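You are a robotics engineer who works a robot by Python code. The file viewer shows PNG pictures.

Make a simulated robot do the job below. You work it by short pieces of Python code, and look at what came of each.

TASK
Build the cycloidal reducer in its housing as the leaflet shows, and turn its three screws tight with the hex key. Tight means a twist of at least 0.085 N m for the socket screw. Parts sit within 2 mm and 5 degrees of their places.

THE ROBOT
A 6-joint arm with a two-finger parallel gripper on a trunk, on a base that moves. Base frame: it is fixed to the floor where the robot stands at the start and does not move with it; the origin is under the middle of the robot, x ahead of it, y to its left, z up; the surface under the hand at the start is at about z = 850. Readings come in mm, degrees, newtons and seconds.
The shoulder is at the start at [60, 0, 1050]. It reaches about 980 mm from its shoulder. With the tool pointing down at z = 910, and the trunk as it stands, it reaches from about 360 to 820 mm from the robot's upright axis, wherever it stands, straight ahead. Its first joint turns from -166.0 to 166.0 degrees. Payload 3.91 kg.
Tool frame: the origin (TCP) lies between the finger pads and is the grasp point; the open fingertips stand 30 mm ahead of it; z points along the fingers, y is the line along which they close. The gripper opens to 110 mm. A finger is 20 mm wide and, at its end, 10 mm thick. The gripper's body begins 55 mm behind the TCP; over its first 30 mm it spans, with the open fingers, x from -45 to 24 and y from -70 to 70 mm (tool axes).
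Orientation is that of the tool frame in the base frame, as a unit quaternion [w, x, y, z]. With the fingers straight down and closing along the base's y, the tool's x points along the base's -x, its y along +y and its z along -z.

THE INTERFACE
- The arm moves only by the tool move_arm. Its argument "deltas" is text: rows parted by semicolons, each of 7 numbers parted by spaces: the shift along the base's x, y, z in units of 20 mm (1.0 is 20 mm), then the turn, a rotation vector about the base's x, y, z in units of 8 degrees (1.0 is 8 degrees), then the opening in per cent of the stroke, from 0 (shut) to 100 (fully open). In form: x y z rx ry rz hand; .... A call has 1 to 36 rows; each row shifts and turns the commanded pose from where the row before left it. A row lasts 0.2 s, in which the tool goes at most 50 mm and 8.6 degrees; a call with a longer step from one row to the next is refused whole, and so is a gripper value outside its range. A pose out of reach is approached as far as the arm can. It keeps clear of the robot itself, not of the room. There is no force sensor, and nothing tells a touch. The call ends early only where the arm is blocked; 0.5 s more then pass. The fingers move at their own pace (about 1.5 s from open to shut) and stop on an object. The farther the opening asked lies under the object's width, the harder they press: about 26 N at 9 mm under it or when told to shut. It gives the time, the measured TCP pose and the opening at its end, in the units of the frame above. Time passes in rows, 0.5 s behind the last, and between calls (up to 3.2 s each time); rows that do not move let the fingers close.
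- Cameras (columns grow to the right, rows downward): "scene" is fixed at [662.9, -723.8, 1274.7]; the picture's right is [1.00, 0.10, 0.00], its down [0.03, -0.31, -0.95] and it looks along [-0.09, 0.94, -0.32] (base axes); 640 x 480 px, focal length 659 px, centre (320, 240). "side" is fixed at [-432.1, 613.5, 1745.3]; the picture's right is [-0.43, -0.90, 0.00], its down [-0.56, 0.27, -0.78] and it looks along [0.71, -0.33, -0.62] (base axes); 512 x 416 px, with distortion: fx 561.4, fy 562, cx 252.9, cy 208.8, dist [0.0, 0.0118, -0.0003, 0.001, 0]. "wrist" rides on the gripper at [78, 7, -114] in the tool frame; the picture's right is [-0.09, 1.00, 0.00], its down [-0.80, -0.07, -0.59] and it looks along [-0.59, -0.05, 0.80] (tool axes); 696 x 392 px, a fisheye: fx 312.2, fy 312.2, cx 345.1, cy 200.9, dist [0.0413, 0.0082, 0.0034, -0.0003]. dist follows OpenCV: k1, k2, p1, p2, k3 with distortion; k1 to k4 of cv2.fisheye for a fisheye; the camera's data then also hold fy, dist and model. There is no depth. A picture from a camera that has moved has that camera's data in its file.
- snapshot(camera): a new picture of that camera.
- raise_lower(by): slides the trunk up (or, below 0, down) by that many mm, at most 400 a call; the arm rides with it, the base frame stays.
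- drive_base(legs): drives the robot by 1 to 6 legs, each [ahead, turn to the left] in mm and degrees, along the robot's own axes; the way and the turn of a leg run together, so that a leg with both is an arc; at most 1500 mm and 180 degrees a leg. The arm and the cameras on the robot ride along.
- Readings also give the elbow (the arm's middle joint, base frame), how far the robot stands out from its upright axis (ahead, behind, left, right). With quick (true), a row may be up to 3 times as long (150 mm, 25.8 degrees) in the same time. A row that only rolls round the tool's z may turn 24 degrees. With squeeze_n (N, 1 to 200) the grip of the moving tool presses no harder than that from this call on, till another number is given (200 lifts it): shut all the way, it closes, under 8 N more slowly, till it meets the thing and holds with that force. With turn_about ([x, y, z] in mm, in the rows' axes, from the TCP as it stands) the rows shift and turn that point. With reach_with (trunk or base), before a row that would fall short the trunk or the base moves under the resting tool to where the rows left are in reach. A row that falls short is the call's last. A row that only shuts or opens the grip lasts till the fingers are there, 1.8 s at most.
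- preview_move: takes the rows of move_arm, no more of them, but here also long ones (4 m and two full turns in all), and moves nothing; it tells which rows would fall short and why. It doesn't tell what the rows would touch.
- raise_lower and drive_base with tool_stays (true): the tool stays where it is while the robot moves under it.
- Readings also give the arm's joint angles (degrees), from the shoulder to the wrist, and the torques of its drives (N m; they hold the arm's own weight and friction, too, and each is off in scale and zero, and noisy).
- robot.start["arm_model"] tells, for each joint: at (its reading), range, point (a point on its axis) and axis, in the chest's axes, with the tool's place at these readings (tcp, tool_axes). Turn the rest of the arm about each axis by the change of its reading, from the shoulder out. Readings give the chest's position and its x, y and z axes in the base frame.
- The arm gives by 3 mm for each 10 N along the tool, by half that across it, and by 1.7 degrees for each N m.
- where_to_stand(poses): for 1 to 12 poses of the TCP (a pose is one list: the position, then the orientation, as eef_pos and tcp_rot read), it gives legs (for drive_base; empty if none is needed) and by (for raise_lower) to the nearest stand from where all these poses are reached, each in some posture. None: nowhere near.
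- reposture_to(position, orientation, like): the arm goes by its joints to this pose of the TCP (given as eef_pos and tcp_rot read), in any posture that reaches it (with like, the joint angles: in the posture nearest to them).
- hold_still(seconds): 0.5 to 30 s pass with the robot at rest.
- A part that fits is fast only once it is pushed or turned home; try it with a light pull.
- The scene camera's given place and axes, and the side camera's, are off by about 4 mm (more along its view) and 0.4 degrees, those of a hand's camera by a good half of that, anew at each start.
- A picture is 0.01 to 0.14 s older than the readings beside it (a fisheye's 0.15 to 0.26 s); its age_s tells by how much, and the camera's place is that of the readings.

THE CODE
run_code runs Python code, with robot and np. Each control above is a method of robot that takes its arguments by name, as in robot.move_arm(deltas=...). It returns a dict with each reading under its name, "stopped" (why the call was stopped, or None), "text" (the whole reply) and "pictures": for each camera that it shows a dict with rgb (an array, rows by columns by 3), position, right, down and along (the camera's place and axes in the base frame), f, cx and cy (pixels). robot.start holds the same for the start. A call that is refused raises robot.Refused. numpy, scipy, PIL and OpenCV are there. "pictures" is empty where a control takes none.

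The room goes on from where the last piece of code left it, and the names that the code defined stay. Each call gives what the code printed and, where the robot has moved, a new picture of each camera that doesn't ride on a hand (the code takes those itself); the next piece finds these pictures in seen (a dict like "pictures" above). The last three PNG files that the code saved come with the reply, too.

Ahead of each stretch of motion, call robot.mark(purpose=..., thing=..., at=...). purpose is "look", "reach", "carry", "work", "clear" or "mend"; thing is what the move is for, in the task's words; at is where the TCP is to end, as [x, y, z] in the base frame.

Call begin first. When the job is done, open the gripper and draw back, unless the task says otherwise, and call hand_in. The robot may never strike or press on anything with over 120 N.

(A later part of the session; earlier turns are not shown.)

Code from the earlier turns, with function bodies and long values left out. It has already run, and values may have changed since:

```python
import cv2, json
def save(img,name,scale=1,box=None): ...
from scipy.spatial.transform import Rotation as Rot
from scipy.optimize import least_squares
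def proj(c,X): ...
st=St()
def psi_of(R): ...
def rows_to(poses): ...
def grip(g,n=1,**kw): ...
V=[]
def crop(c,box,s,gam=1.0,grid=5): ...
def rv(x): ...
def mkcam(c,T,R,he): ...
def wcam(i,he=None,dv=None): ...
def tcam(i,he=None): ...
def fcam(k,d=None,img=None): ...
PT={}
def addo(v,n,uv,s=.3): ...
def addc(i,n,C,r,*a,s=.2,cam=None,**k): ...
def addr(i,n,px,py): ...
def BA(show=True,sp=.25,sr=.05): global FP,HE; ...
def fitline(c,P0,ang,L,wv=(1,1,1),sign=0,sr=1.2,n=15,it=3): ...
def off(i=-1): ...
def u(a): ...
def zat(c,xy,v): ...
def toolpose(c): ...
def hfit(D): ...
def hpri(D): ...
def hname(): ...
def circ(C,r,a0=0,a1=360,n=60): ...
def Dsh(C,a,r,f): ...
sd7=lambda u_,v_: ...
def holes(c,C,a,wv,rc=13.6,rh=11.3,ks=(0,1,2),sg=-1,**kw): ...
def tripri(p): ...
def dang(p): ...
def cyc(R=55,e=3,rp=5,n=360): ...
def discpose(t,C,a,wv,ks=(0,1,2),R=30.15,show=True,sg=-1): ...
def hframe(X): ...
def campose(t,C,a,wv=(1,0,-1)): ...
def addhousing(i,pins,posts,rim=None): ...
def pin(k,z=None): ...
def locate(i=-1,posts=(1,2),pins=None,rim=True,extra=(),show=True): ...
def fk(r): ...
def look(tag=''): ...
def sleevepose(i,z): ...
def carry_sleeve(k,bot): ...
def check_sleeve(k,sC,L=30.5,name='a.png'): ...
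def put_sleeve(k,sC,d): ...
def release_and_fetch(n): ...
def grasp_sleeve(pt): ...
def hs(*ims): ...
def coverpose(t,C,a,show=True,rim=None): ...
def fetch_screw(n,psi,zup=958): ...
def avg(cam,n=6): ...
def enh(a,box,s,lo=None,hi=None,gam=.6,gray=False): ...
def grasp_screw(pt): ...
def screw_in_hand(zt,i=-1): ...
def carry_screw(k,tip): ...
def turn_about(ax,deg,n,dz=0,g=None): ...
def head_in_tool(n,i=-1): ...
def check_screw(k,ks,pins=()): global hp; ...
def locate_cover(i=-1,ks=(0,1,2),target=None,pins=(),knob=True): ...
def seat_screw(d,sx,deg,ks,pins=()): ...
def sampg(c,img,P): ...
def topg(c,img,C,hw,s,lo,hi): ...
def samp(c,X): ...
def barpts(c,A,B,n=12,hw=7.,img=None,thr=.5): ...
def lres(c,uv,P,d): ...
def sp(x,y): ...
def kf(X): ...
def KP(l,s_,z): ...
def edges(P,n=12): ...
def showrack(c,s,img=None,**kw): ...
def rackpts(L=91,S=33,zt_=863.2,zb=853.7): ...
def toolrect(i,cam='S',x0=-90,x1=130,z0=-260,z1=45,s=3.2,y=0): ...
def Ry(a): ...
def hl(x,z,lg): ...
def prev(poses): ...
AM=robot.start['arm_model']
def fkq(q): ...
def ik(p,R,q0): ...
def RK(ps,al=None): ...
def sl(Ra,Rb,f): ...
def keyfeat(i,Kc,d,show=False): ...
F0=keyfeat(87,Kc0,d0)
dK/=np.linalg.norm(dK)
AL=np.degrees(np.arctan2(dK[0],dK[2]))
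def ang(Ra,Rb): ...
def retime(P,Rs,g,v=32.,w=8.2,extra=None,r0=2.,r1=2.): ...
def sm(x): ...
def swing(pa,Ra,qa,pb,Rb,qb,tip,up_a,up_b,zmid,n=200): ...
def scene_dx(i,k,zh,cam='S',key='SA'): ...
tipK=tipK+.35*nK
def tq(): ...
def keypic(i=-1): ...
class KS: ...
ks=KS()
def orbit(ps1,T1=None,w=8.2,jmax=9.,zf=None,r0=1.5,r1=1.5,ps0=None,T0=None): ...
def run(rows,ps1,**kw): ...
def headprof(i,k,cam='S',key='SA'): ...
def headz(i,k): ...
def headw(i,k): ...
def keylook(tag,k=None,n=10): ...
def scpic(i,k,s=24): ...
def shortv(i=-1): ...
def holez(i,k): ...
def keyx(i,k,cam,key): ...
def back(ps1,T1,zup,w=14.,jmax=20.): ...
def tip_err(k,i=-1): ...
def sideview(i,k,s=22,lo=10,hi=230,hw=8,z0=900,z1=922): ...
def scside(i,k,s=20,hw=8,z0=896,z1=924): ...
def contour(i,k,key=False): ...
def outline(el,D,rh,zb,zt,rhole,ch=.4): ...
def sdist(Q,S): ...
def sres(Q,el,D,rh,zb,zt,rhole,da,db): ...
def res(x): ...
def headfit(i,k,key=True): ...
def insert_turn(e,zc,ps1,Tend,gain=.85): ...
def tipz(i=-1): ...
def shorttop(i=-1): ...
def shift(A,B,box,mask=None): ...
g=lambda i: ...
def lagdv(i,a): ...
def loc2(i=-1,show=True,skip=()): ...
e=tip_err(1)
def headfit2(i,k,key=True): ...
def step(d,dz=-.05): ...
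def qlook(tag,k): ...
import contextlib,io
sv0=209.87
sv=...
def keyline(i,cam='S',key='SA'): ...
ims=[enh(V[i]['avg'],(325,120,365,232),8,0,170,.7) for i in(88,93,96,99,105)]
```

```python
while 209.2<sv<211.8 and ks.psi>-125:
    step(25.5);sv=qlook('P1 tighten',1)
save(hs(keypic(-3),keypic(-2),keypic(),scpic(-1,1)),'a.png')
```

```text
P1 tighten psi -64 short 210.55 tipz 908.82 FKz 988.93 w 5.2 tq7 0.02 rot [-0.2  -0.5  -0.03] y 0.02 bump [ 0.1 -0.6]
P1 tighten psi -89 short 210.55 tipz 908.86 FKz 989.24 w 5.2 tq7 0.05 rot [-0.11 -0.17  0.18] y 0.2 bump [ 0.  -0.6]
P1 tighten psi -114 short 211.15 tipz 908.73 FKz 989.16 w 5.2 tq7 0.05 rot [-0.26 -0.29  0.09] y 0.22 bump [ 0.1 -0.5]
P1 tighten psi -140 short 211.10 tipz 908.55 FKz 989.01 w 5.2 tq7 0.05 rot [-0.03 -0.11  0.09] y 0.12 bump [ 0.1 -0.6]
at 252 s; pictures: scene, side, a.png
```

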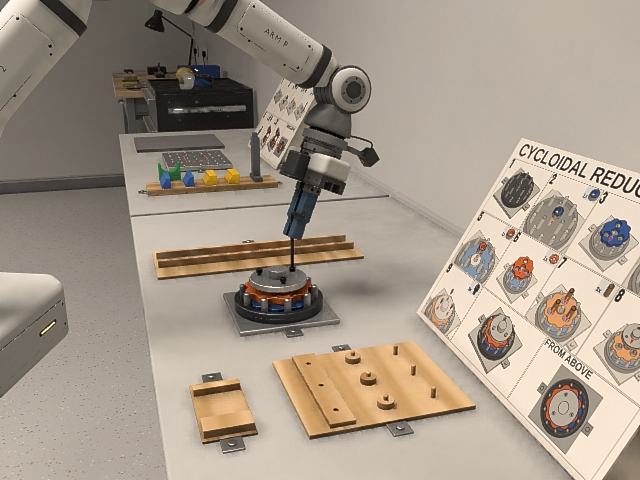

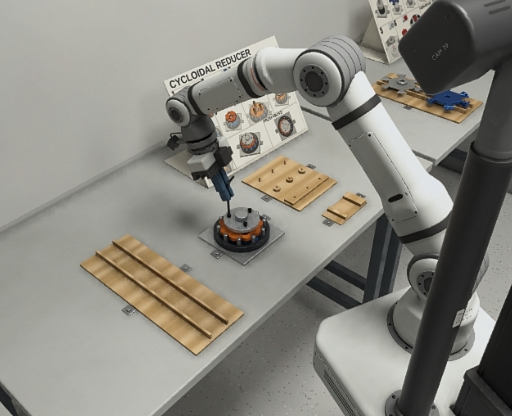

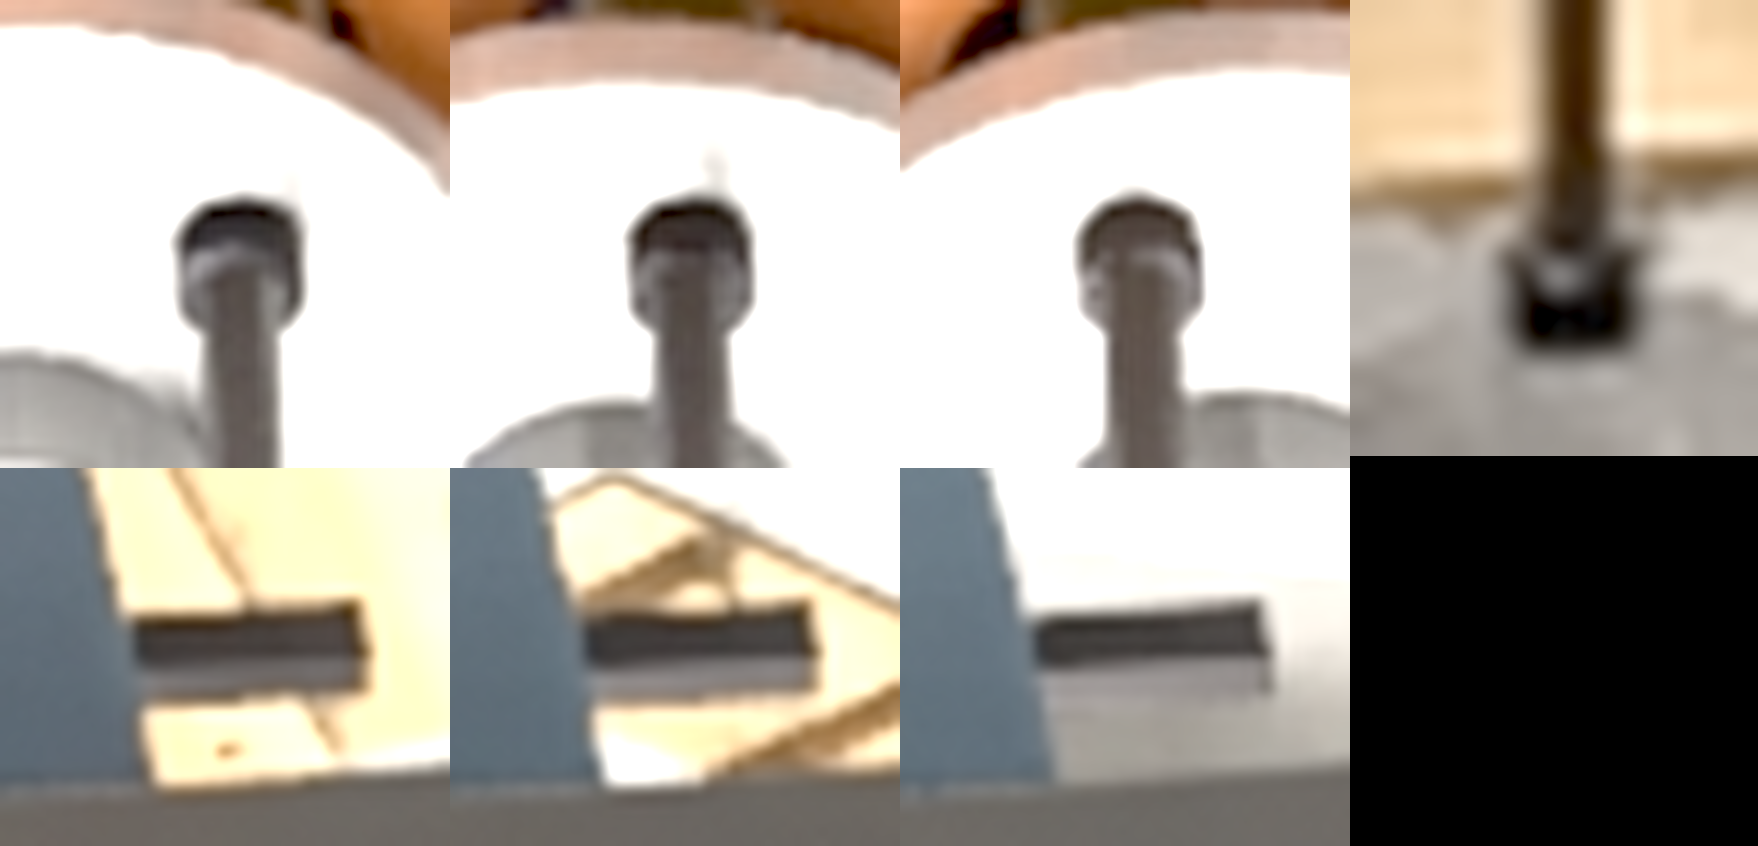

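```python
print(headfit2(-1,1))
run(back(163,[518.3,226.9,915.0],922),163,quick=True)
c=keylook('over P1 again',1);e=tip_err(1);print(shorttop(),headfit2(-1,1))
if np.linalg.norm(e)<1.5:
    run(insert_turn(e,905.9,139,(518.15,227.3)),139)
    sv0=shorttop(-1);sv=qlook('P1 stroke 5',1)
    if tipz()<909.3:
        while 209.2<sv<212 and ks.psi>-125:
            step(24);sv=qlook('P1 tighten',1)
save(hs(keypic(-3),keypic(-2),keypic(),scpic(-1,1)),'a.png')
```

```text
zt 911.63 zb 905.78 r 4.64 hh 5.85 n 37
t 258.5 pos [528.4, 225.6, 997.3] cmd [528.805 223.688 995.542] err [-0.405  1.912  1.758] rot err [-0.039  0.111 -0.007] psi 163.0 w 5.0 stopped None
   j [-20.3, 33.7, 0.0, 90.4, 14.2, 75.0, -148.6] tq [-0.25, -18.38, 0.92, -7.63, 0.28, 0.39, 0.01] chest [1.2, 1.0, 1048.9]
view 110 over P1 again T [527.562 225.088 997.064] T-cmd [-1.243  1.399  1.522] rot-cmd [-0.039  0.044 -0.058] age 0.212
tip [517.87 228.54 916.09] tip-cmd [-0.43  1.64  1.09] dv [ 0.84  0.29 -0.44] tip-axis [-0.11  0.61] | y -0.08 bump [ 0.27 -1.31] w 5.0 head [904.67 912.28]
S -0.59 D -0.08  W [-0.46  0.22] -> tip error [-0.6   0.28]
209.9 zt 911.76 zb 905.69 r 4.66 hh 6.07 n 37
t 260.7 pos [527.0, 220.5, 989.0] cmd [526.441 220.093 986.442] err [0.559 0.407 2.558] rot err [-0.081 -0.294 -0.002] psi 139.1 w 5.0 stopped None
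   j [-17.8, 30.6, 0.0, 97.1, 21.3, 65.9, -132.3] tq [-0.46, -15.1, 0.89, -5.76, 0.32, 0.19, 0.03] chest [0.9, 0.8, 1048.9]
P1 stroke 5 psi 139 short 209.95 tipz 908.92 FKz 989.17 w 5.0 tq7 0.03 rot [-0.07 -0.24 -0.04] y 0.03 bump [ 0.3 -1.3]
P1 tighten psi 115 short 209.75 tipz 908.13 FKz 988.66 w 5.0 tq7 0.07 rot [ 0.27 -0.27 -0.14] y -0.05 bump [ 0.2 -1.4]
P1 tighten psi 91 short 209.90 tipz 907.88 FKz 988.44 w 5.0 tq7 0.0 rot [ 0.1  -0.11 -0.18] y -0.16 bump [ 0.3 -1.3]
P1 tighten psi 67 short 210.00 tipz 908.38 FKz 988.90 w 5.0 tq7 0.06 rot [ 0.27 -0.06 -0.23] y -0.15 bump [ 0.3 -1.4]
P1 tighten psi 43 short 209.90 tipz 907.71 FKz 988.26 w 5.0 tq7 0.04 rot [ 0.01 -0.13 -0.12] y -0.12 bump [ 0.4 -1.8]
P1 tighten psi 19 short 209.90 tipz 908.03 FKz 988.43 w 5.0 tq7 0.11 rot [ 0.14 -0.27 -0.04] y -0.24 bump [ 0.3 -1.3]
P1 tighten psi -5 short 211.10 tipz 908.26 FKz 988.66 w 5.0 tq7 0.04 rot [ 0.11 -0.33 -0.  ] y -0.09 bump [ 0.2 -1.3]
P1 tighten psi -29 short 209.95 tipz 907.91 FKz 988.40 w 5.2 tq7 0.05 rot [-0.12 -0.27  0.05] y -0.04 bump [ 0.3 -1.2]
P1 tighten psi -53 short 205.10 tipz 908.14 FKz 988.23 w 5.1 tq7 0.25 rot [-0.03 -0.29  0.32] y -0.18 bump [-0.9 -0.6]
at 271 s; pictures: scene, side, a.png
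```

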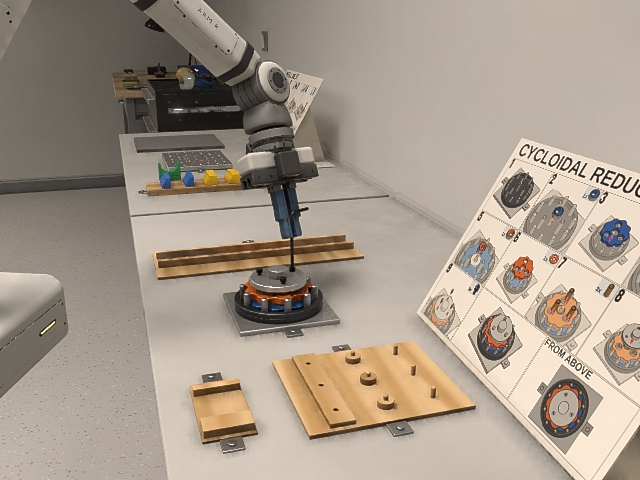

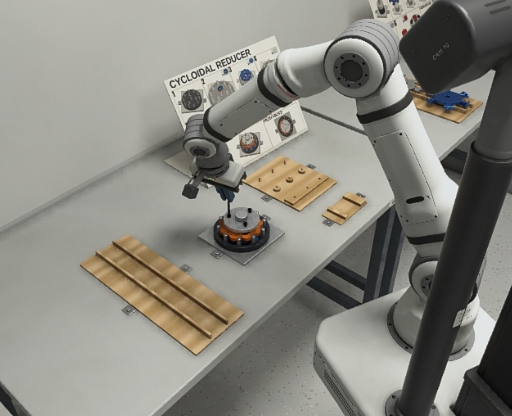

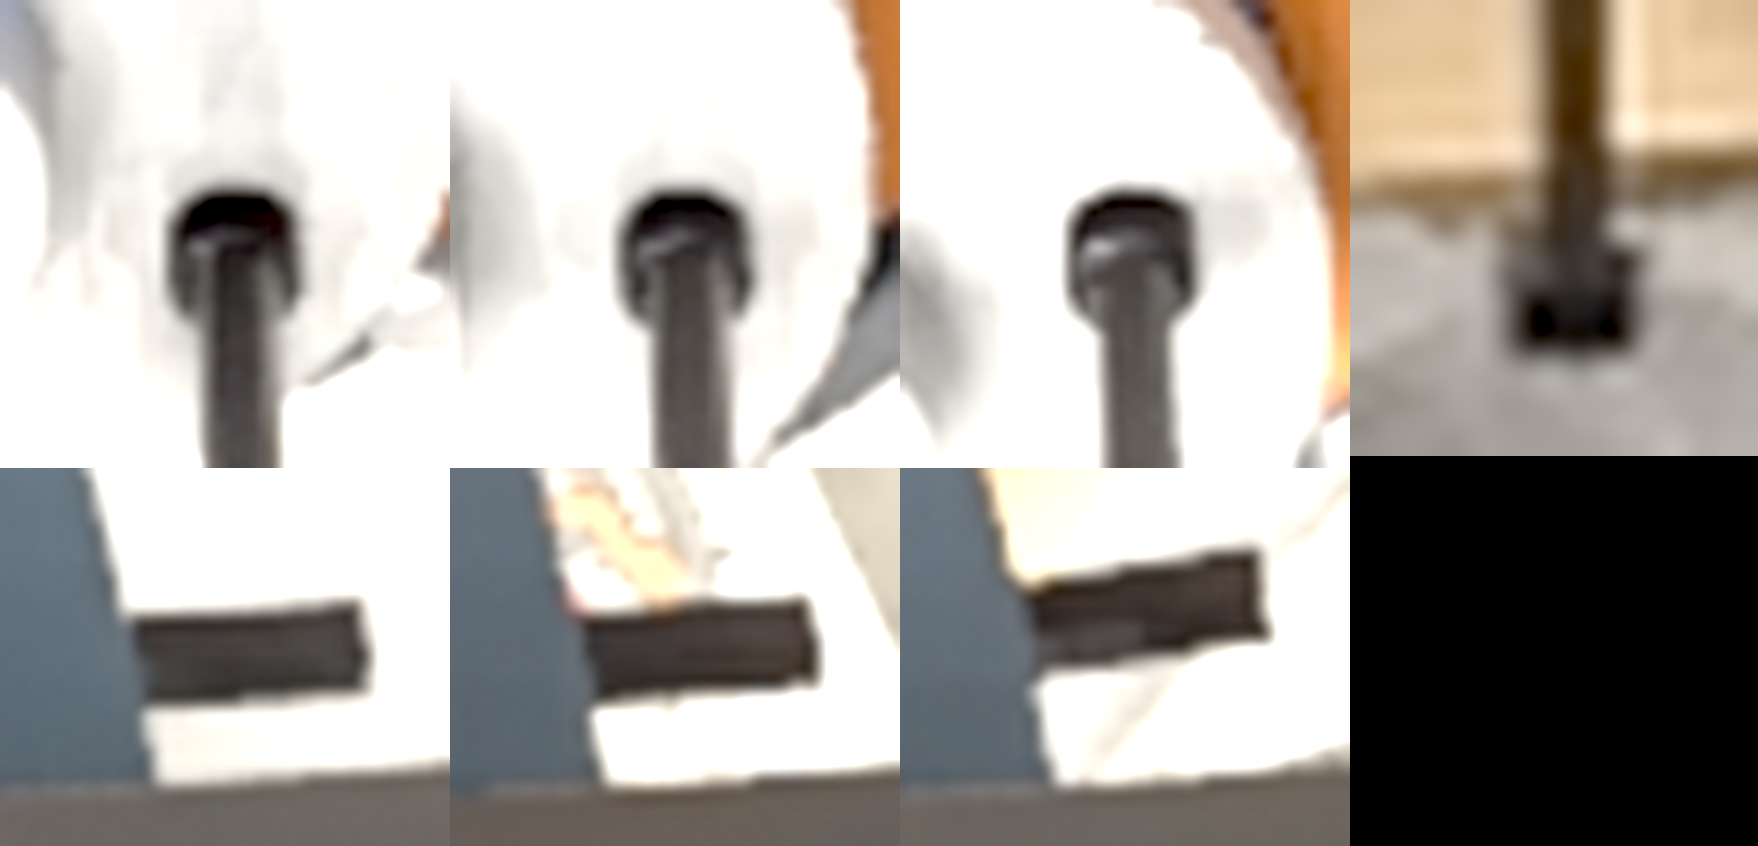

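```python
def jac(q):
    T=np.eye(4);Z=[];Pp=[]
    for k in range(7):
        ax=np.array(AM['axis'][k]);p=np.array(AM['point'][k]);Pp.append(T[:3,:3]@p+T[:3,3]+[-.1,.55,1049.15]);Z.append(T[:3,:3]@ax)
        if np.linalg.norm(ax)<.5: continue
        R=Rot.from_rotvec(ax/np.linalg.norm(ax)*(q[k]-AM['at'][k]),degrees=True).as_matrix();M=np.eye(4);M[:3,:3]=R;M[:3,3]=p-R@p;T=T@M
    return np.array(Z),np.array(Pp)
# gravity model of the three wrist joints from the poses in free air
free=[i for i in range(len(V)) if any(w in V[i]['tag'] for w in('over','high','low','released','start','around'))and 'started' not in V[i]['tag']]
def feats(q):
    Z,Pp=jac(q);p,R,_=fkq(q);g=np.array([0,0,-1.]);return [np.r_[[Z[k]@np.cross(R[:,a],g) for a in range(3)],np.eye(3)[k-4]] for k in(4,5,6)]
X=np.vstack([feats(V[i]['r']['joint angles']) for i in free]);Y=np.concatenate([V[i]['r']['joint torques'][4:] for i in free])
GM=np.linalg.lstsq(X,Y,rcond=None)[0];print(len(free),GM,(X@GM-Y).reshape(-1,3).std(0))
def twist(q,t):
    """torque that the hand puts on the screw, clockwise from above, with the side forces at the tip taken out"""
    Z,Pp=jac(q);p,R,_=fkq(q);tp=p+R@tipK;r_=np.array(t[4:])-np.array(feats(q))@GM
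    A=np.array([np.r_[np.cross(Z[k],(tp-Pp[k])/1000),-Z[k][2]] for k in(4,5,6)])
    x=np.linalg.solve(A[:,[0,1,3]],r_+8*A[:,2]);return np.round(x,3)
for i in range(100,len(V)):
    if 'over' not in V[i]['tag']: print(i,twist(V[i]['r']['joint angles'],V[i]['r']['joint torques']))
def hold(n=3):
    rs=[robot.hold_still(seconds=.5) for _ in range(n)];t=np.mean([r['joint torques'] for r in rs],0);print([r['joint torques'][6] for r in rs],'twist',twist(rs[-1]['joint angles'],t));return rs
rs=hold()
```

```text
52 [-0.037  0.007 -1.156  0.142 -0.081  0.03 ] [0.076 0.103 0.046]
100 [-2.037  0.39  -0.067]
101 [-1.144  0.654 -0.028]
102 [-0.408  3.107 -0.139]
103 [-1.257  1.132 -0.071]
104 [-1.554  1.369 -0.04 ]
105 [-1.114  1.849  0.04 ]
106 [-1.778 -0.587  0.037]
107 [-1.499 -0.457  0.061]
108 [-1.898 -0.645  0.06 ]
109 [-3.147 -1.596  0.044]
111 [-1.93   1.348 -0.003]
112 [-1.757  0.812  0.017]
113 [-1.581  0.194 -0.066]
114 [-1.347  1.345 -0.005]
115 [-0.197  1.145 -0.009]
116 [-0.797  1.366  0.054]
117 [-0.646 -0.694  0.032]
118 [-0.568 -0.79   0.048]
119 [-2.45   0.257  0.285]
[0.19, 0.19, 0.23] twist [-2.274  0.882  0.223]
at 272 s; pictures: scene, side
```

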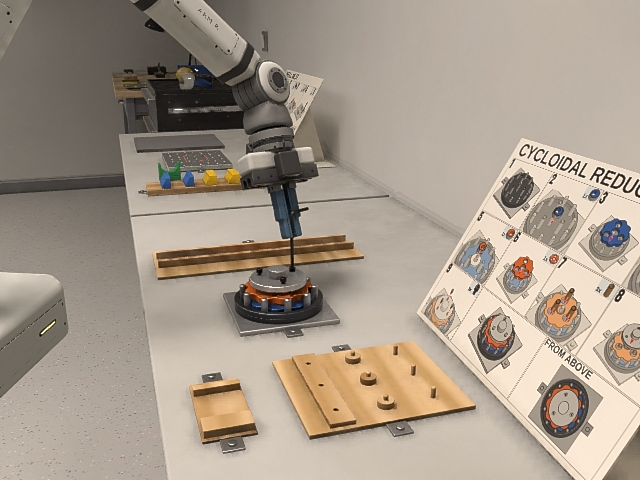

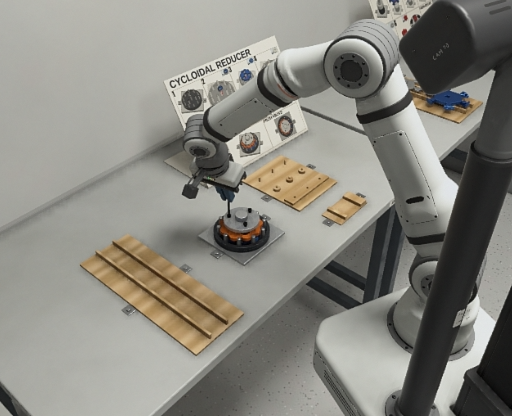

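```python
PSI_T={1:ks.psi}
def square_key(d,up=1.7):
    ps=ks.psi;T=ks.T+[0,0,up]
    run([(T-RK(ps+1.5)@tipK-[0,0,up/2],RK(ps+1.5),0),(T-RK(ps+3)@tipK,RK(ps+3),0)],ps+3,verbose=False)
    rows=[(st.p,st.R,0)]+orbit(ps+d,r0=1,r1=1);run(rows,ps+d,squeeze_n=4)
    run([(st.p,st.R,0)],ps+d,squeeze_n=200)
square_key(22)
sv=qlook('key squared',1);print(twist(st.last['joint angles'],st.last['joint torques']))
save(hs(keypic(-3),keypic(-2),keypic(),np.vstack([enh(V[-1]['avg'],(325,120,365,232),7,0,170,.7)])),'a.png')
```

```text
t 274.2 pos [508.1, 232.8, 988.4] cmd [508.734 232.958 987.742] err [-0.634 -0.158  0.658] rot err [ 0.247 -0.326 -0.315] psi -31.5 w 5.5 stopped None
   j [-35.9, 20.9, 0.0, 113.7, -33.4, 40.9, 92.0] tq [0.24, -14.99, 0.9, -7.18, -0.3, -0.13, 0.05] chest [1.2, 1.0, 1049.0]
t 274.6 pos [508.1, 232.8, 988.4] cmd [508.734 232.958 987.742] err [-0.634 -0.158  0.658] rot err [ 0.169 -0.188 -0.343] psi -31.4 w 5.3 stopped None
   j [-35.9, 20.9, 0.0, 113.6, -33.4, 40.9, 91.9] tq [-0.14, -14.2, 0.92, -7.53, -0.21, -0.1, 0.05] chest [1.2, 1.0, 1049.0]
key squared psi -31 short 210.40 tipz 908.01 FKz 988.82 w 5.3 tq7 0.05 rot [ 0.12 -0.16 -0.25] y -0.14 bump [0.5 0.5]
[ 2.88  -1.512  0.021]
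at 275 s; pictures: scene, side, a.png
```

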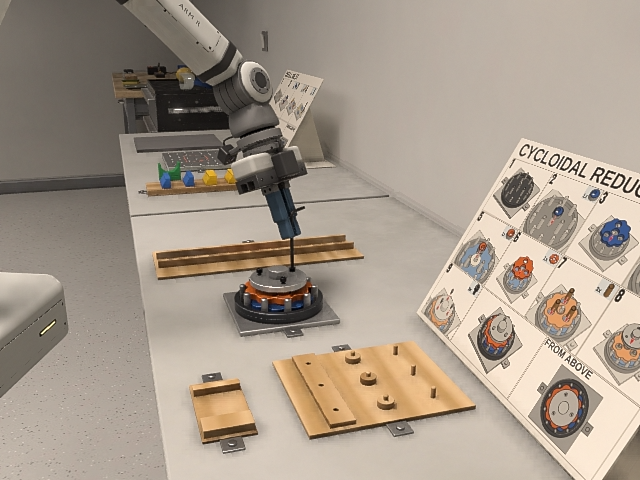

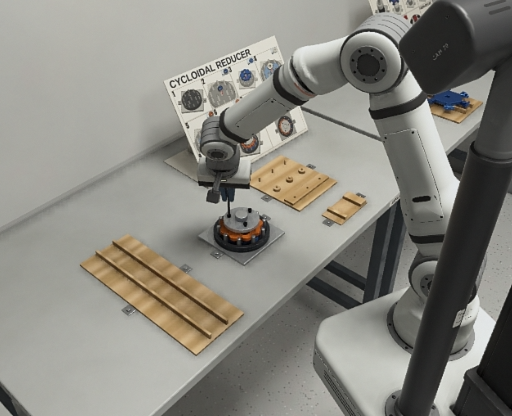

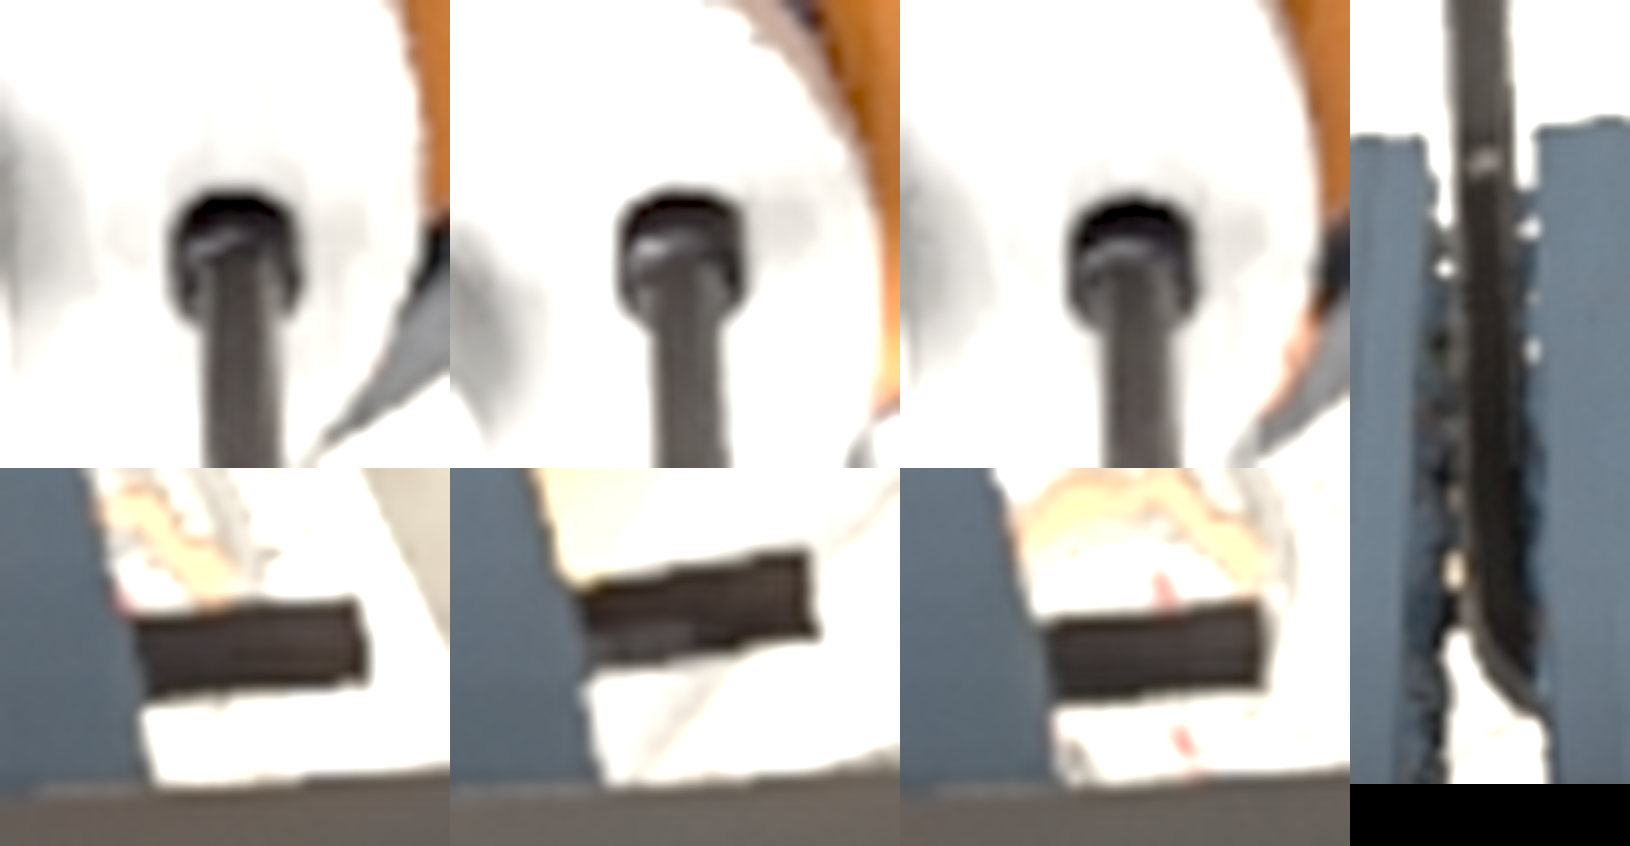

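```python
ims={0:[],2:[]}
for k in(2,0):
    L=[]
    for i in range(88,len(V)):
        c=wcam(i);H=np.array([*PT['P%d'%k][:2],915.]);v=c['position']-H;el=np.degrees(np.arctan2(v[2],np.hypot(*v[:2])));uv=proj(c,H)[0]
        if uv[1]>10: L.append((el,i))
    L.sort(reverse=True)
    for el,i in L[:7]:
        im=topg(wcam(i),V[i]['avg'],[*PT['P%d'%k][:2],913.5],6,22,10,85).copy();cv2.putText(im,'P%d v%d el%.0f'%(k,i,el),(5,16),0,.55,(255,0,0),1);ims[k].append(im)
save(np.vstack([hs(*ims[2]),hs(*ims[0])]),'a.png')
```

```text
at 275 s; pictures: a.png
```

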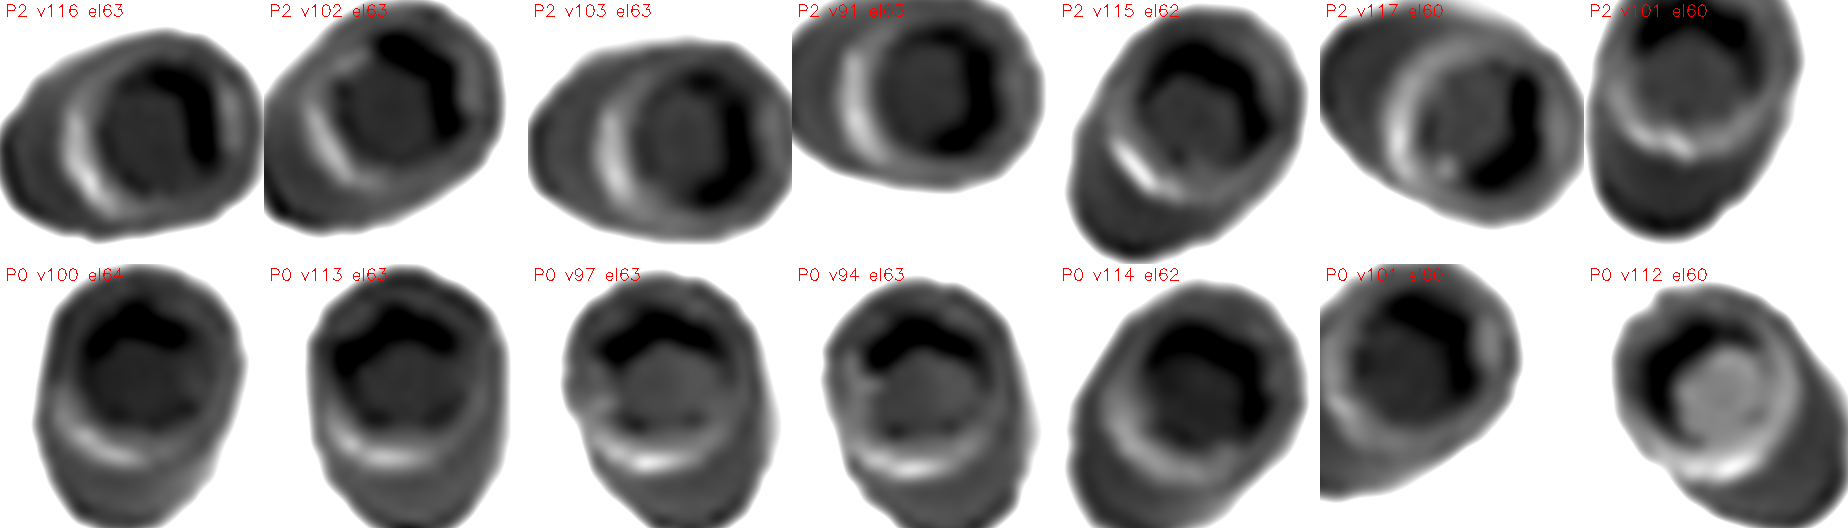

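```python
T1=np.array([*(PT['P2'][:2]+[.35,-.9]),917.8])
rows=back(182,T1,928);print([(np.round(p+R@tipK).tolist()) for p,R,g in rows][:26:2])
robot.mark(purpose='carry',thing='hex key to the second socket screw',at=list(rows[-1][0]))
run(rows,182,quick=True)
c=keylook('over P2',2);e=tip_err(2);print(shorttop(),headfit(-1,2),headfit2(-1,1,False));scene_dx(-1,2,915);scene_dx(-1,2,915,'D','DA')
save(hs(keypic(),scpic(-1,2),scpic(-1,1),enh(V[-1]['avg'],(270,20,420,140),5,0,255,.8)),'a.png')
```

```text
[[518.0, 227.0, 909.0], [518.0, 227.0, 917.0], [518.0, 227.0, 928.0], [513.0, 225.0, 928.0], [508.0, 223.0, 928.0], [502.0, 220.0, 928.0], [493.0, 216.0, 928.0], [484.0, 212.0, 928.0], [476.0, 208.0, 928.0], [471.0, 206.0, 928.0], [471.0, 206.0, 922.0], [471.0, 206.0, 918.0]]
t 279.5 pos [481.2, 207.0, 999.7] cmd [481.668 206.453 998.342] err [-0.468  0.547  1.358] rot err [-0.177  0.209  0.024] psi -178.0 w 5.3 stopped None
   j [-22.8, 29.0, 0.0, 98.3, 8.2, 74.8, -162.8] tq [-0.14, -17.13, 0.82, -7.54, 0.37, 0.43, 0.03] chest [1.3, 1.1, 1048.9]
view 121 over P2 T [480.398 207.168 999.398] T-cmd [-1.27   0.715  1.056] rot-cmd [-0.147  0.174 -0.021] age 0.218
tip [469.89 207.07 919.27] tip-cmd [-0.8   1.    1.47] dv [0.7  0.43 0.38] tip-axis [-0.45  0.1 ] | y -0.08 bump [0.12 0.15] w 5.3 head [908.78 916.85]
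S -1.27 D -0.01  W [-0.8  -0.29] -> tip error [-1.13 -0.03]
208.45 (array([915.23,   0.23,  -0.14,   0.01]), 37) zt 910.75 zb 904.87 r 4.80 hh 5.88 n 44
right dir [ 0.98  0.2  -0.  ] key - model [-0.87 -0.8  -0.8  -0.76 -0.71 -0.64 -0.63 -0.52 -0.92 -0.99 -0.66 -0.44 -0.69] mean -0.71 model tip - axis -0.42 head - axis [[-0.2  -0.34 -0.47 -0.34]
 [ 9.47  9.44  9.6   8.99]]
right dir [-0.41 -0.91  0.  ] key - model [-0.08  0.51  0.56 -0.09 -0.24 -0.12 -0.18 -0.26 -0.41 -0.46 -0.37 -0.2  -0.26] mean -0.20 model tip - axis 0.10 head - axis [[-0.63 -0.65 -0.63 -0.58]
 [ 9.56  9.67  9.61  9.25]]
at 280 s; pictures: scene, side
```

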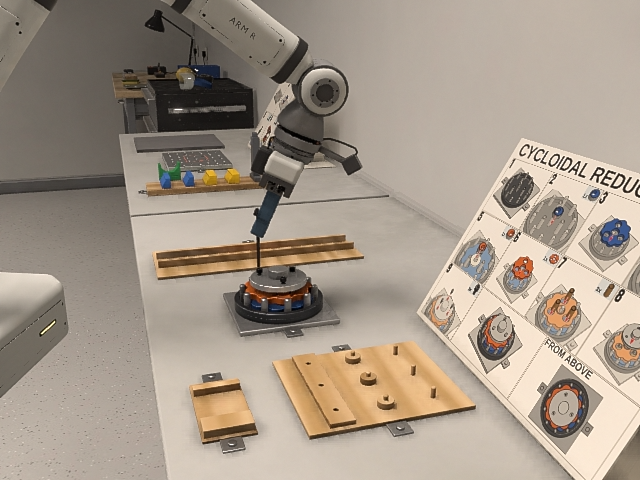

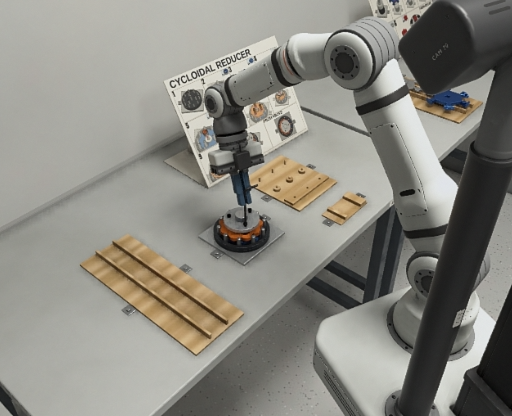

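```python
REF={'S':-.03,'D':-.9,'W':np.array([.35,.39])};e=tip_err(2)
AX={k:PT['P%d'%k][:2] for k in range(3)}
robot.mark(purpose='work',thing='turn the second socket screw with the hex key',at=list(st.p+[0,0,-9]))
run(insert_turn(e,908.9,99,AX[2]+[.3,-.45]),99)
sv=qlook('P2 stroke 1',2);print(twist(st.last['joint angles'],st.last['joint torques']))
if tipz()<912.3:
    rows=orbit(-140,[*(AX[2]+[.25,-.5]),908.3],w=8.45,jmax=11);print(len(rows));run(rows,-140)
    sv=qlook('P2 stroke 1 end',2);print(headfit(-1,2),headfit2(-1,2),keyx(-1,2,'S','SA'))
save(hs(keypic(121),keypic(-2),keypic(),scpic(-1,2)),'a.png')
```

```text
S -1.15 D 0.82  W [-0.8  -0.29] -> tip error [-1.06 -0.35]
t 284.4 pos [472.3, 195.3, 992.7] cmd [472.358 195.67  989.442] err [-0.058 -0.37   3.258] rot err [ 0.158  0.144 -0.28 ] psi 98.7 w 5.3 stopped None
   j [-15.2, 17.6, 0.0, 118.3, 32.7, 46.5, -106.8] tq [-0.2, -11.23, 0.72, -5.49, 0.19, 0.09, -0.01] chest [1.1, 1.1, 1048.9]
P2 stroke 1 psi 99 short 209.85 tipz 911.56 FKz 992.21 w 5.3 tq7 -0.01 rot [ 0.11  0.17 -0.22] y -0.11 bump [0.  0.3]
[-0.698  1.639 -0.05 ]
35
t 291.6 pos [480.1, 213.4, 991.2] cmd [479.005 213.531 988.842] err [ 1.095 -0.131  2.358] rot err [-0.097  0.31  -0.009] psi -140.0 w 5.3 stopped None
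   j [-28.9, 30.3, 0.0, 97.4, -4.5, 75.2, 171.0] tq [-0.45, -16.8, 0.83, -7.31, 0.27, 0.36, 0.02] chest [1.4, 0.9, 1048.9]
P2 stroke 1 end psi -140 short 209.65 tipz 910.99 FKz 990.91 w 5.3 tq7 0.02 rot [-0.12  0.21 -0.02] y 0.14 bump [0.1 0.3]
(array([914.2 ,  -0.12,  -0.22,  -0.02]), 37) zt 914.19 zb 906.81 r 4.55 hh 7.39 n 37 (array([0.979, 0.202]), np.float64(-0.29069557128843476), np.float64(0.08108621782011266))
at 292 s; pictures: scene, side, a.png
```

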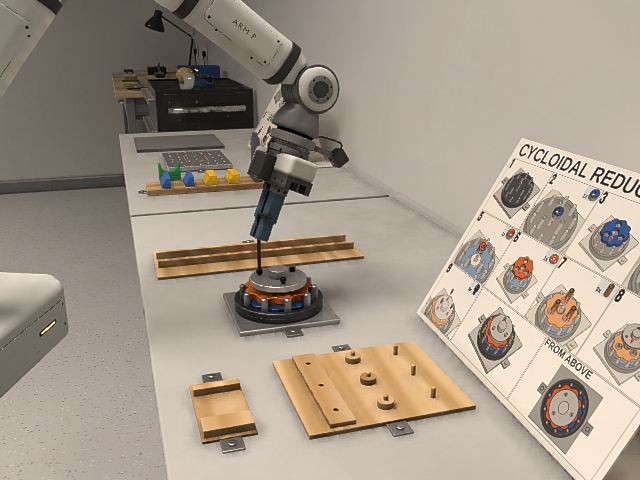

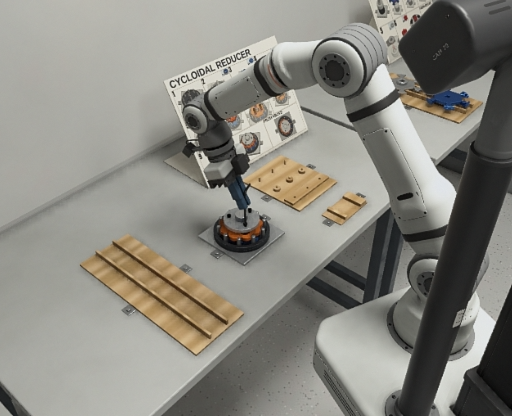

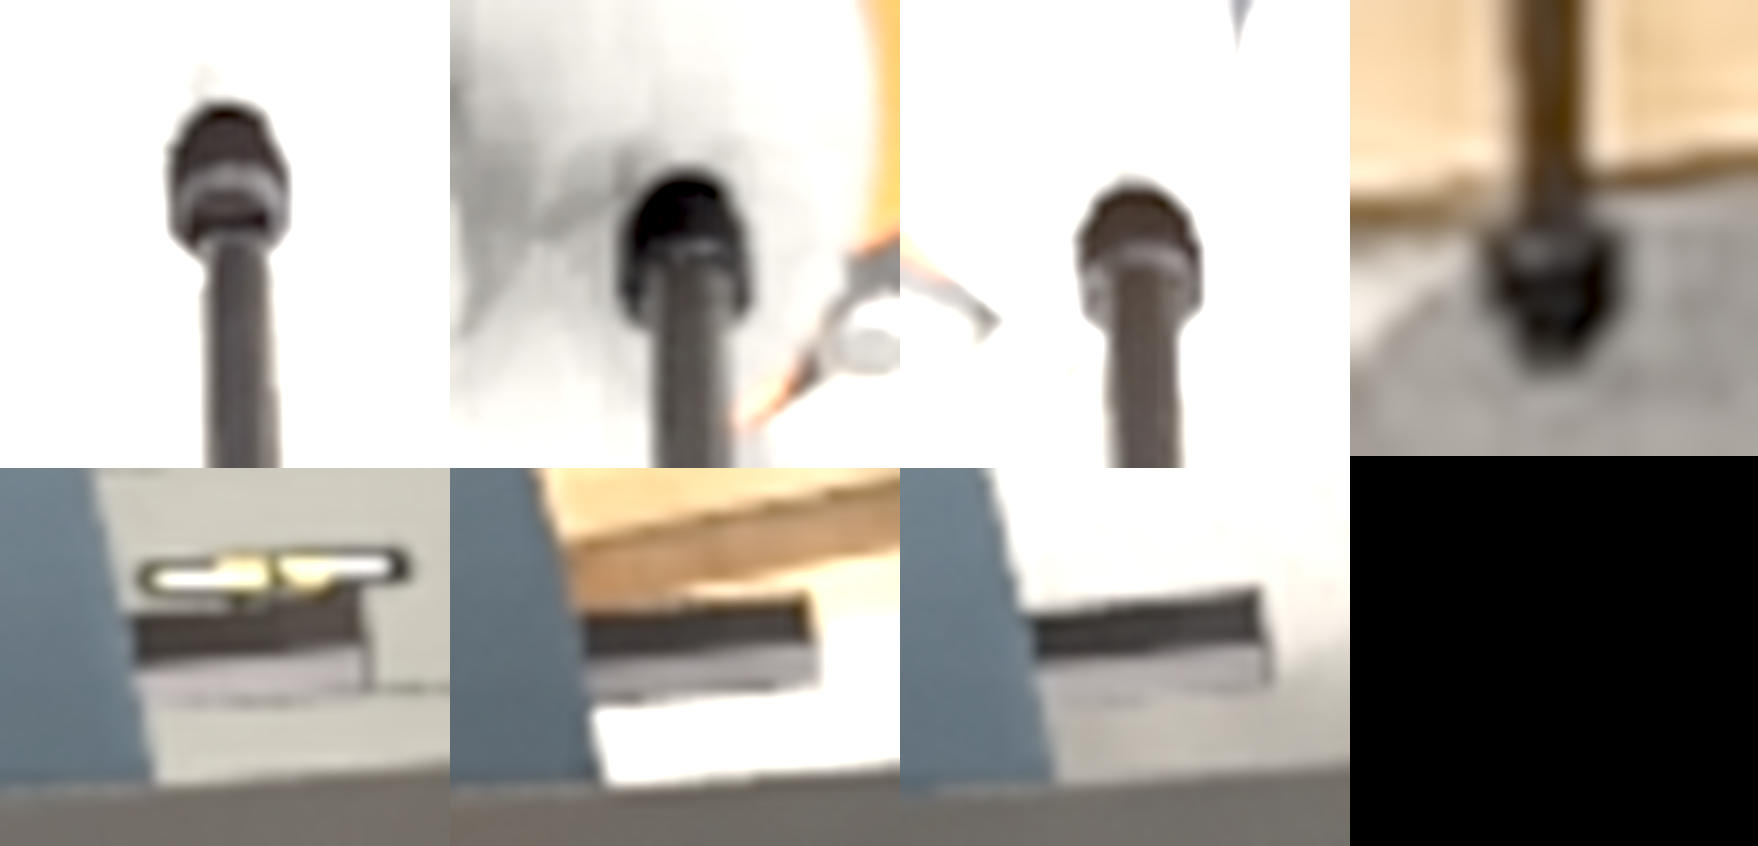

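```python
REF['S']=-.2
HOV={}
def stroke(k,n,zfloor,ps_end=-140):
    """swing back, go in, and turn a whole stroke; zfloor: the tip's height in the socket at its start"""
    ps=ks.psi+306;xy=HOV.get(k,AX[k]+[.6,-1.0])
    run(back(ps,[*xy,zfloor+5.3],zfloor+13),ps,quick=True,verbose=False)
    qlook('over P%d'%k,k);e=tip_err(k);HOV[k]=xy-.6*e
    if np.linalg.norm(e)>1.6: return False
    run(insert_turn(e,zfloor-2.6,99,AX[k]+[.3,-.45]),99,verbose=False)
    sv=qlook('P%d stroke %d'%(k,n),k)
    if tipz()>zfloor+.6 or not 208<sv<212: return False
    run(orbit(ps_end,[*(AX[k]+[.25,-.5]),zfloor-3.2],w=8.45,jmax=11),ps_end,verbose=False)
    sv=qlook('P%d stroke %d end'%(k,n),k);print(headfit(-1,k),headfit2(-1,k),twist(st.last['joint angles'],st.last['joint torques']))
    return 208<sv<212
ok=stroke(2,2,910.85)
if ok: ok=stroke(2,3,910.15)
print(ok);save(hs(keypic(-4),keypic(-2),keypic(),scpic(-1,2)),'a.png')
```

```text
over P2 psi 166 short 208.70 tipz 917.83 FKz 998.26 w 5.3 tq7 -0.01 rot [ 0.01  0.09 -0.2 ] y -0.08 bump [ 0.6 -0.6]
S -1.17 D 2.22  W [-0.99 -0.91] -> tip error [-1.  -1.3]
False
at 298 s; pictures: scene, side, a.png
```

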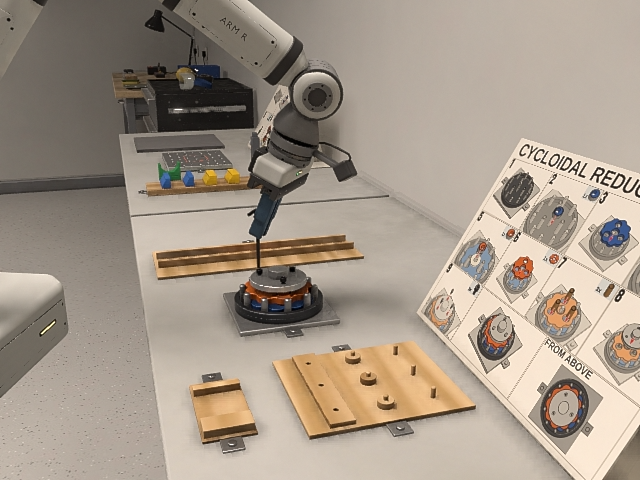

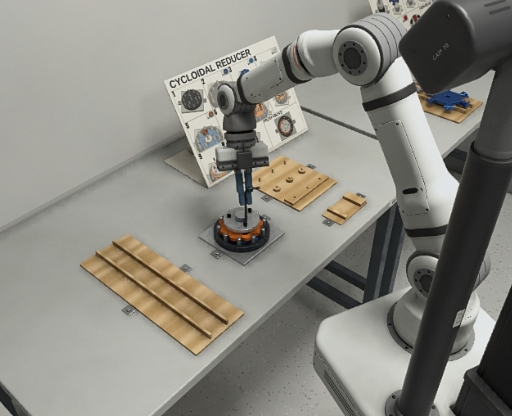

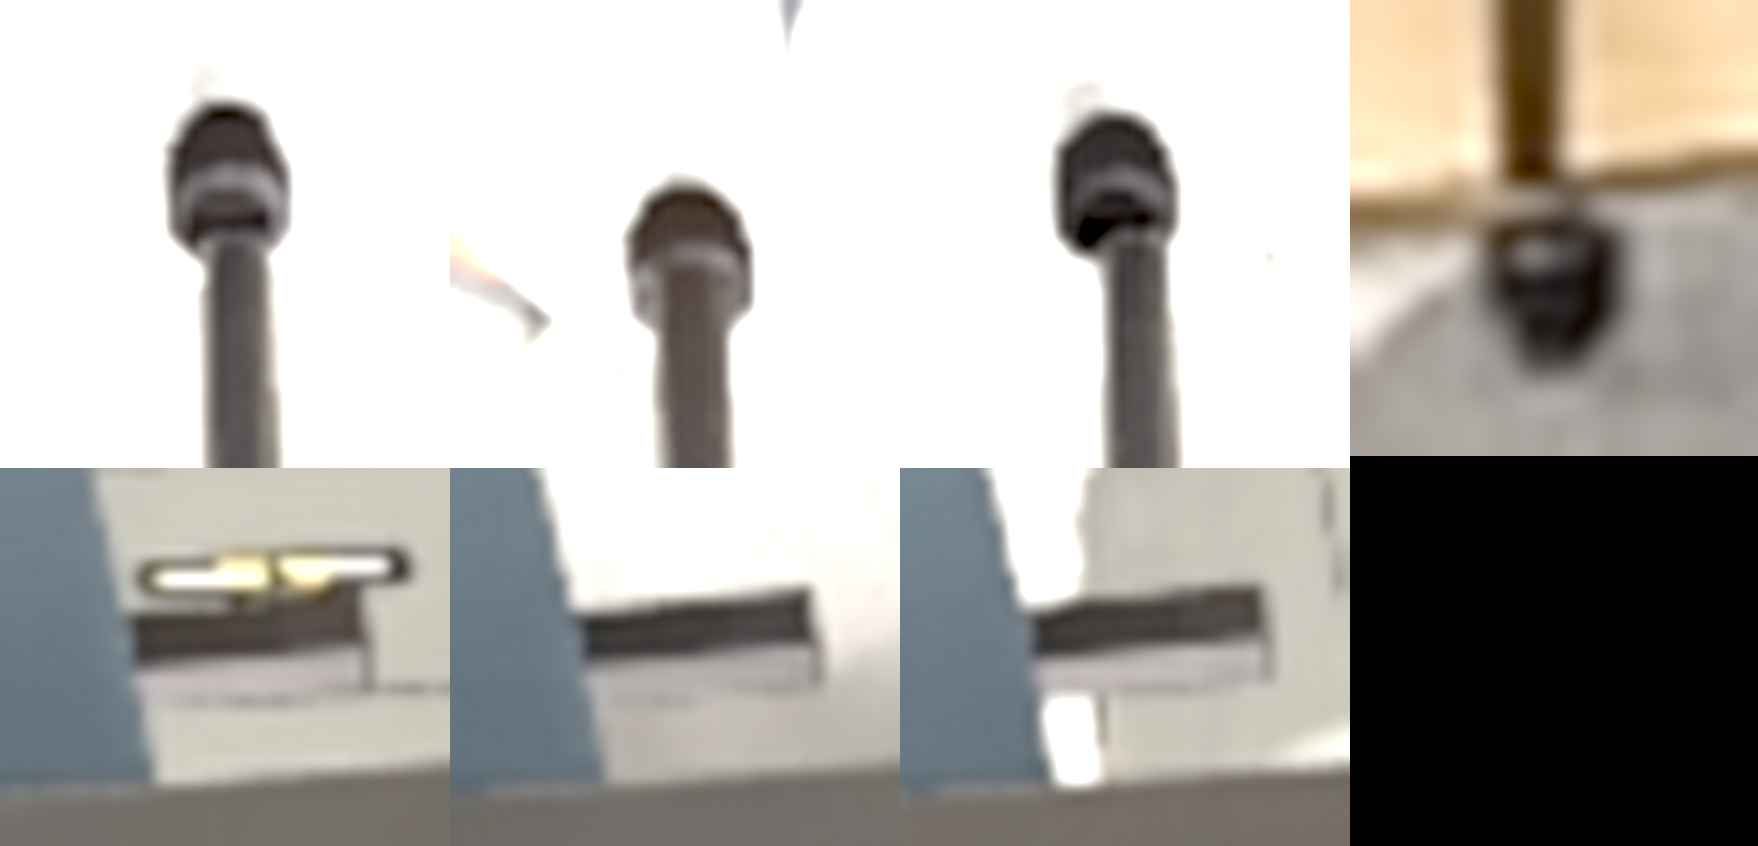

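```python
def hover(k,zfloor,d=306):
    ps=ks.psi+d;xy=HOV.get(k,AX[k]+[.6,-1.0])
    run(back(ps,[*xy,zfloor+5.0],zfloor+13),ps,quick=True,verbose=False)
    qlook('over P%d'%k,k);e=tip_err(k);HOV[k]=xy-.6*e;return e
def drive(k,n,zfloor,e,ps_end=-140,ps_mid=99):
    if np.linalg.norm(e)>2.2: return False
    run(insert_turn(e,zfloor-2.6,ps_mid,AX[k]+[.3,-.45]),ps_mid,verbose=False)
    sv=qlook('P%d stroke %d'%(k,n),k)
    if tipz()>zfloor+.6 or not 207.6<sv<212: return False
    run(orbit(ps_end,[*(AX[k]+[.25,-.5]),zfloor-3.2],w=8.45,jmax=11),ps_end,verbose=False)
    sv=qlook('P%d stroke %d end'%(k,n),k);print(headfit(-1,k),headfit2(-1,k),twist(st.last['joint angles'],st.last['joint torques']))
    return 207.6<sv<212
ok=drive(2,2,910.85,np.array([-1.,-1.2]))
if ok: e=hover(2,910.15);ok=drive(2,3,910.15,e)
print(ok);save(hs(keypic(-4),keypic(-2),keypic(),scpic(-1,2)),'a.png')
```

```text
P2 stroke 2 psi 99 short 209.00 tipz 910.85 FKz 991.65 w 5.3 tq7 0.1 rot [ 0.07 -0.14  0.02] y -0.18 bump [ 1.2 -3.8]
P2 stroke 2 end psi -140 short 209.65 tipz 910.48 FKz 991.11 w 5.3 tq7 0.06 rot [-0.02 -0.15 -0.12] y 0.16 bump [ 0.3 -0.5]
(array([913.19,   0.  ,  -0.14,  -0.02]), 37) zt 913.42 zb 906.88 r 4.55 hh 6.54 n 37 [-3.375 -0.82   0.072]
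over P2 psi 166 short 208.65 tipz 917.37 FKz 997.32 w 5.3 tq7 0.0 rot [ 0.05  0.22 -0.22] y -0.09 bump [ 0.5 -1.4]
S 0.86 D -0.06  W [-0.02  0.57] -> tip error [0.63 0.24]
P2 stroke 3 psi 99 short 208.65 tipz 910.34 FKz 990.87 w 5.3 tq7 0.12 rot [ 0.12 -0.07 -0.23] y -0.31 bump [ 1.  -3.9]
P2 stroke 3 end psi -140 short 209.80 tipz 910.21 FKz 990.93 w 5.3 tq7 0.03 rot [ 0.03 -0.24 -0.09] y 0.08 bump [ 0.2 -1.2]
(array([913.04,   0.03,  -0.56,  -0.02]), 37) zt 912.36 zb 906.21 r 4.59 hh 6.15 n 37 [-4.011 -2.004  0.027]
True
at 327 s; pictures: scene, side, a.png
```

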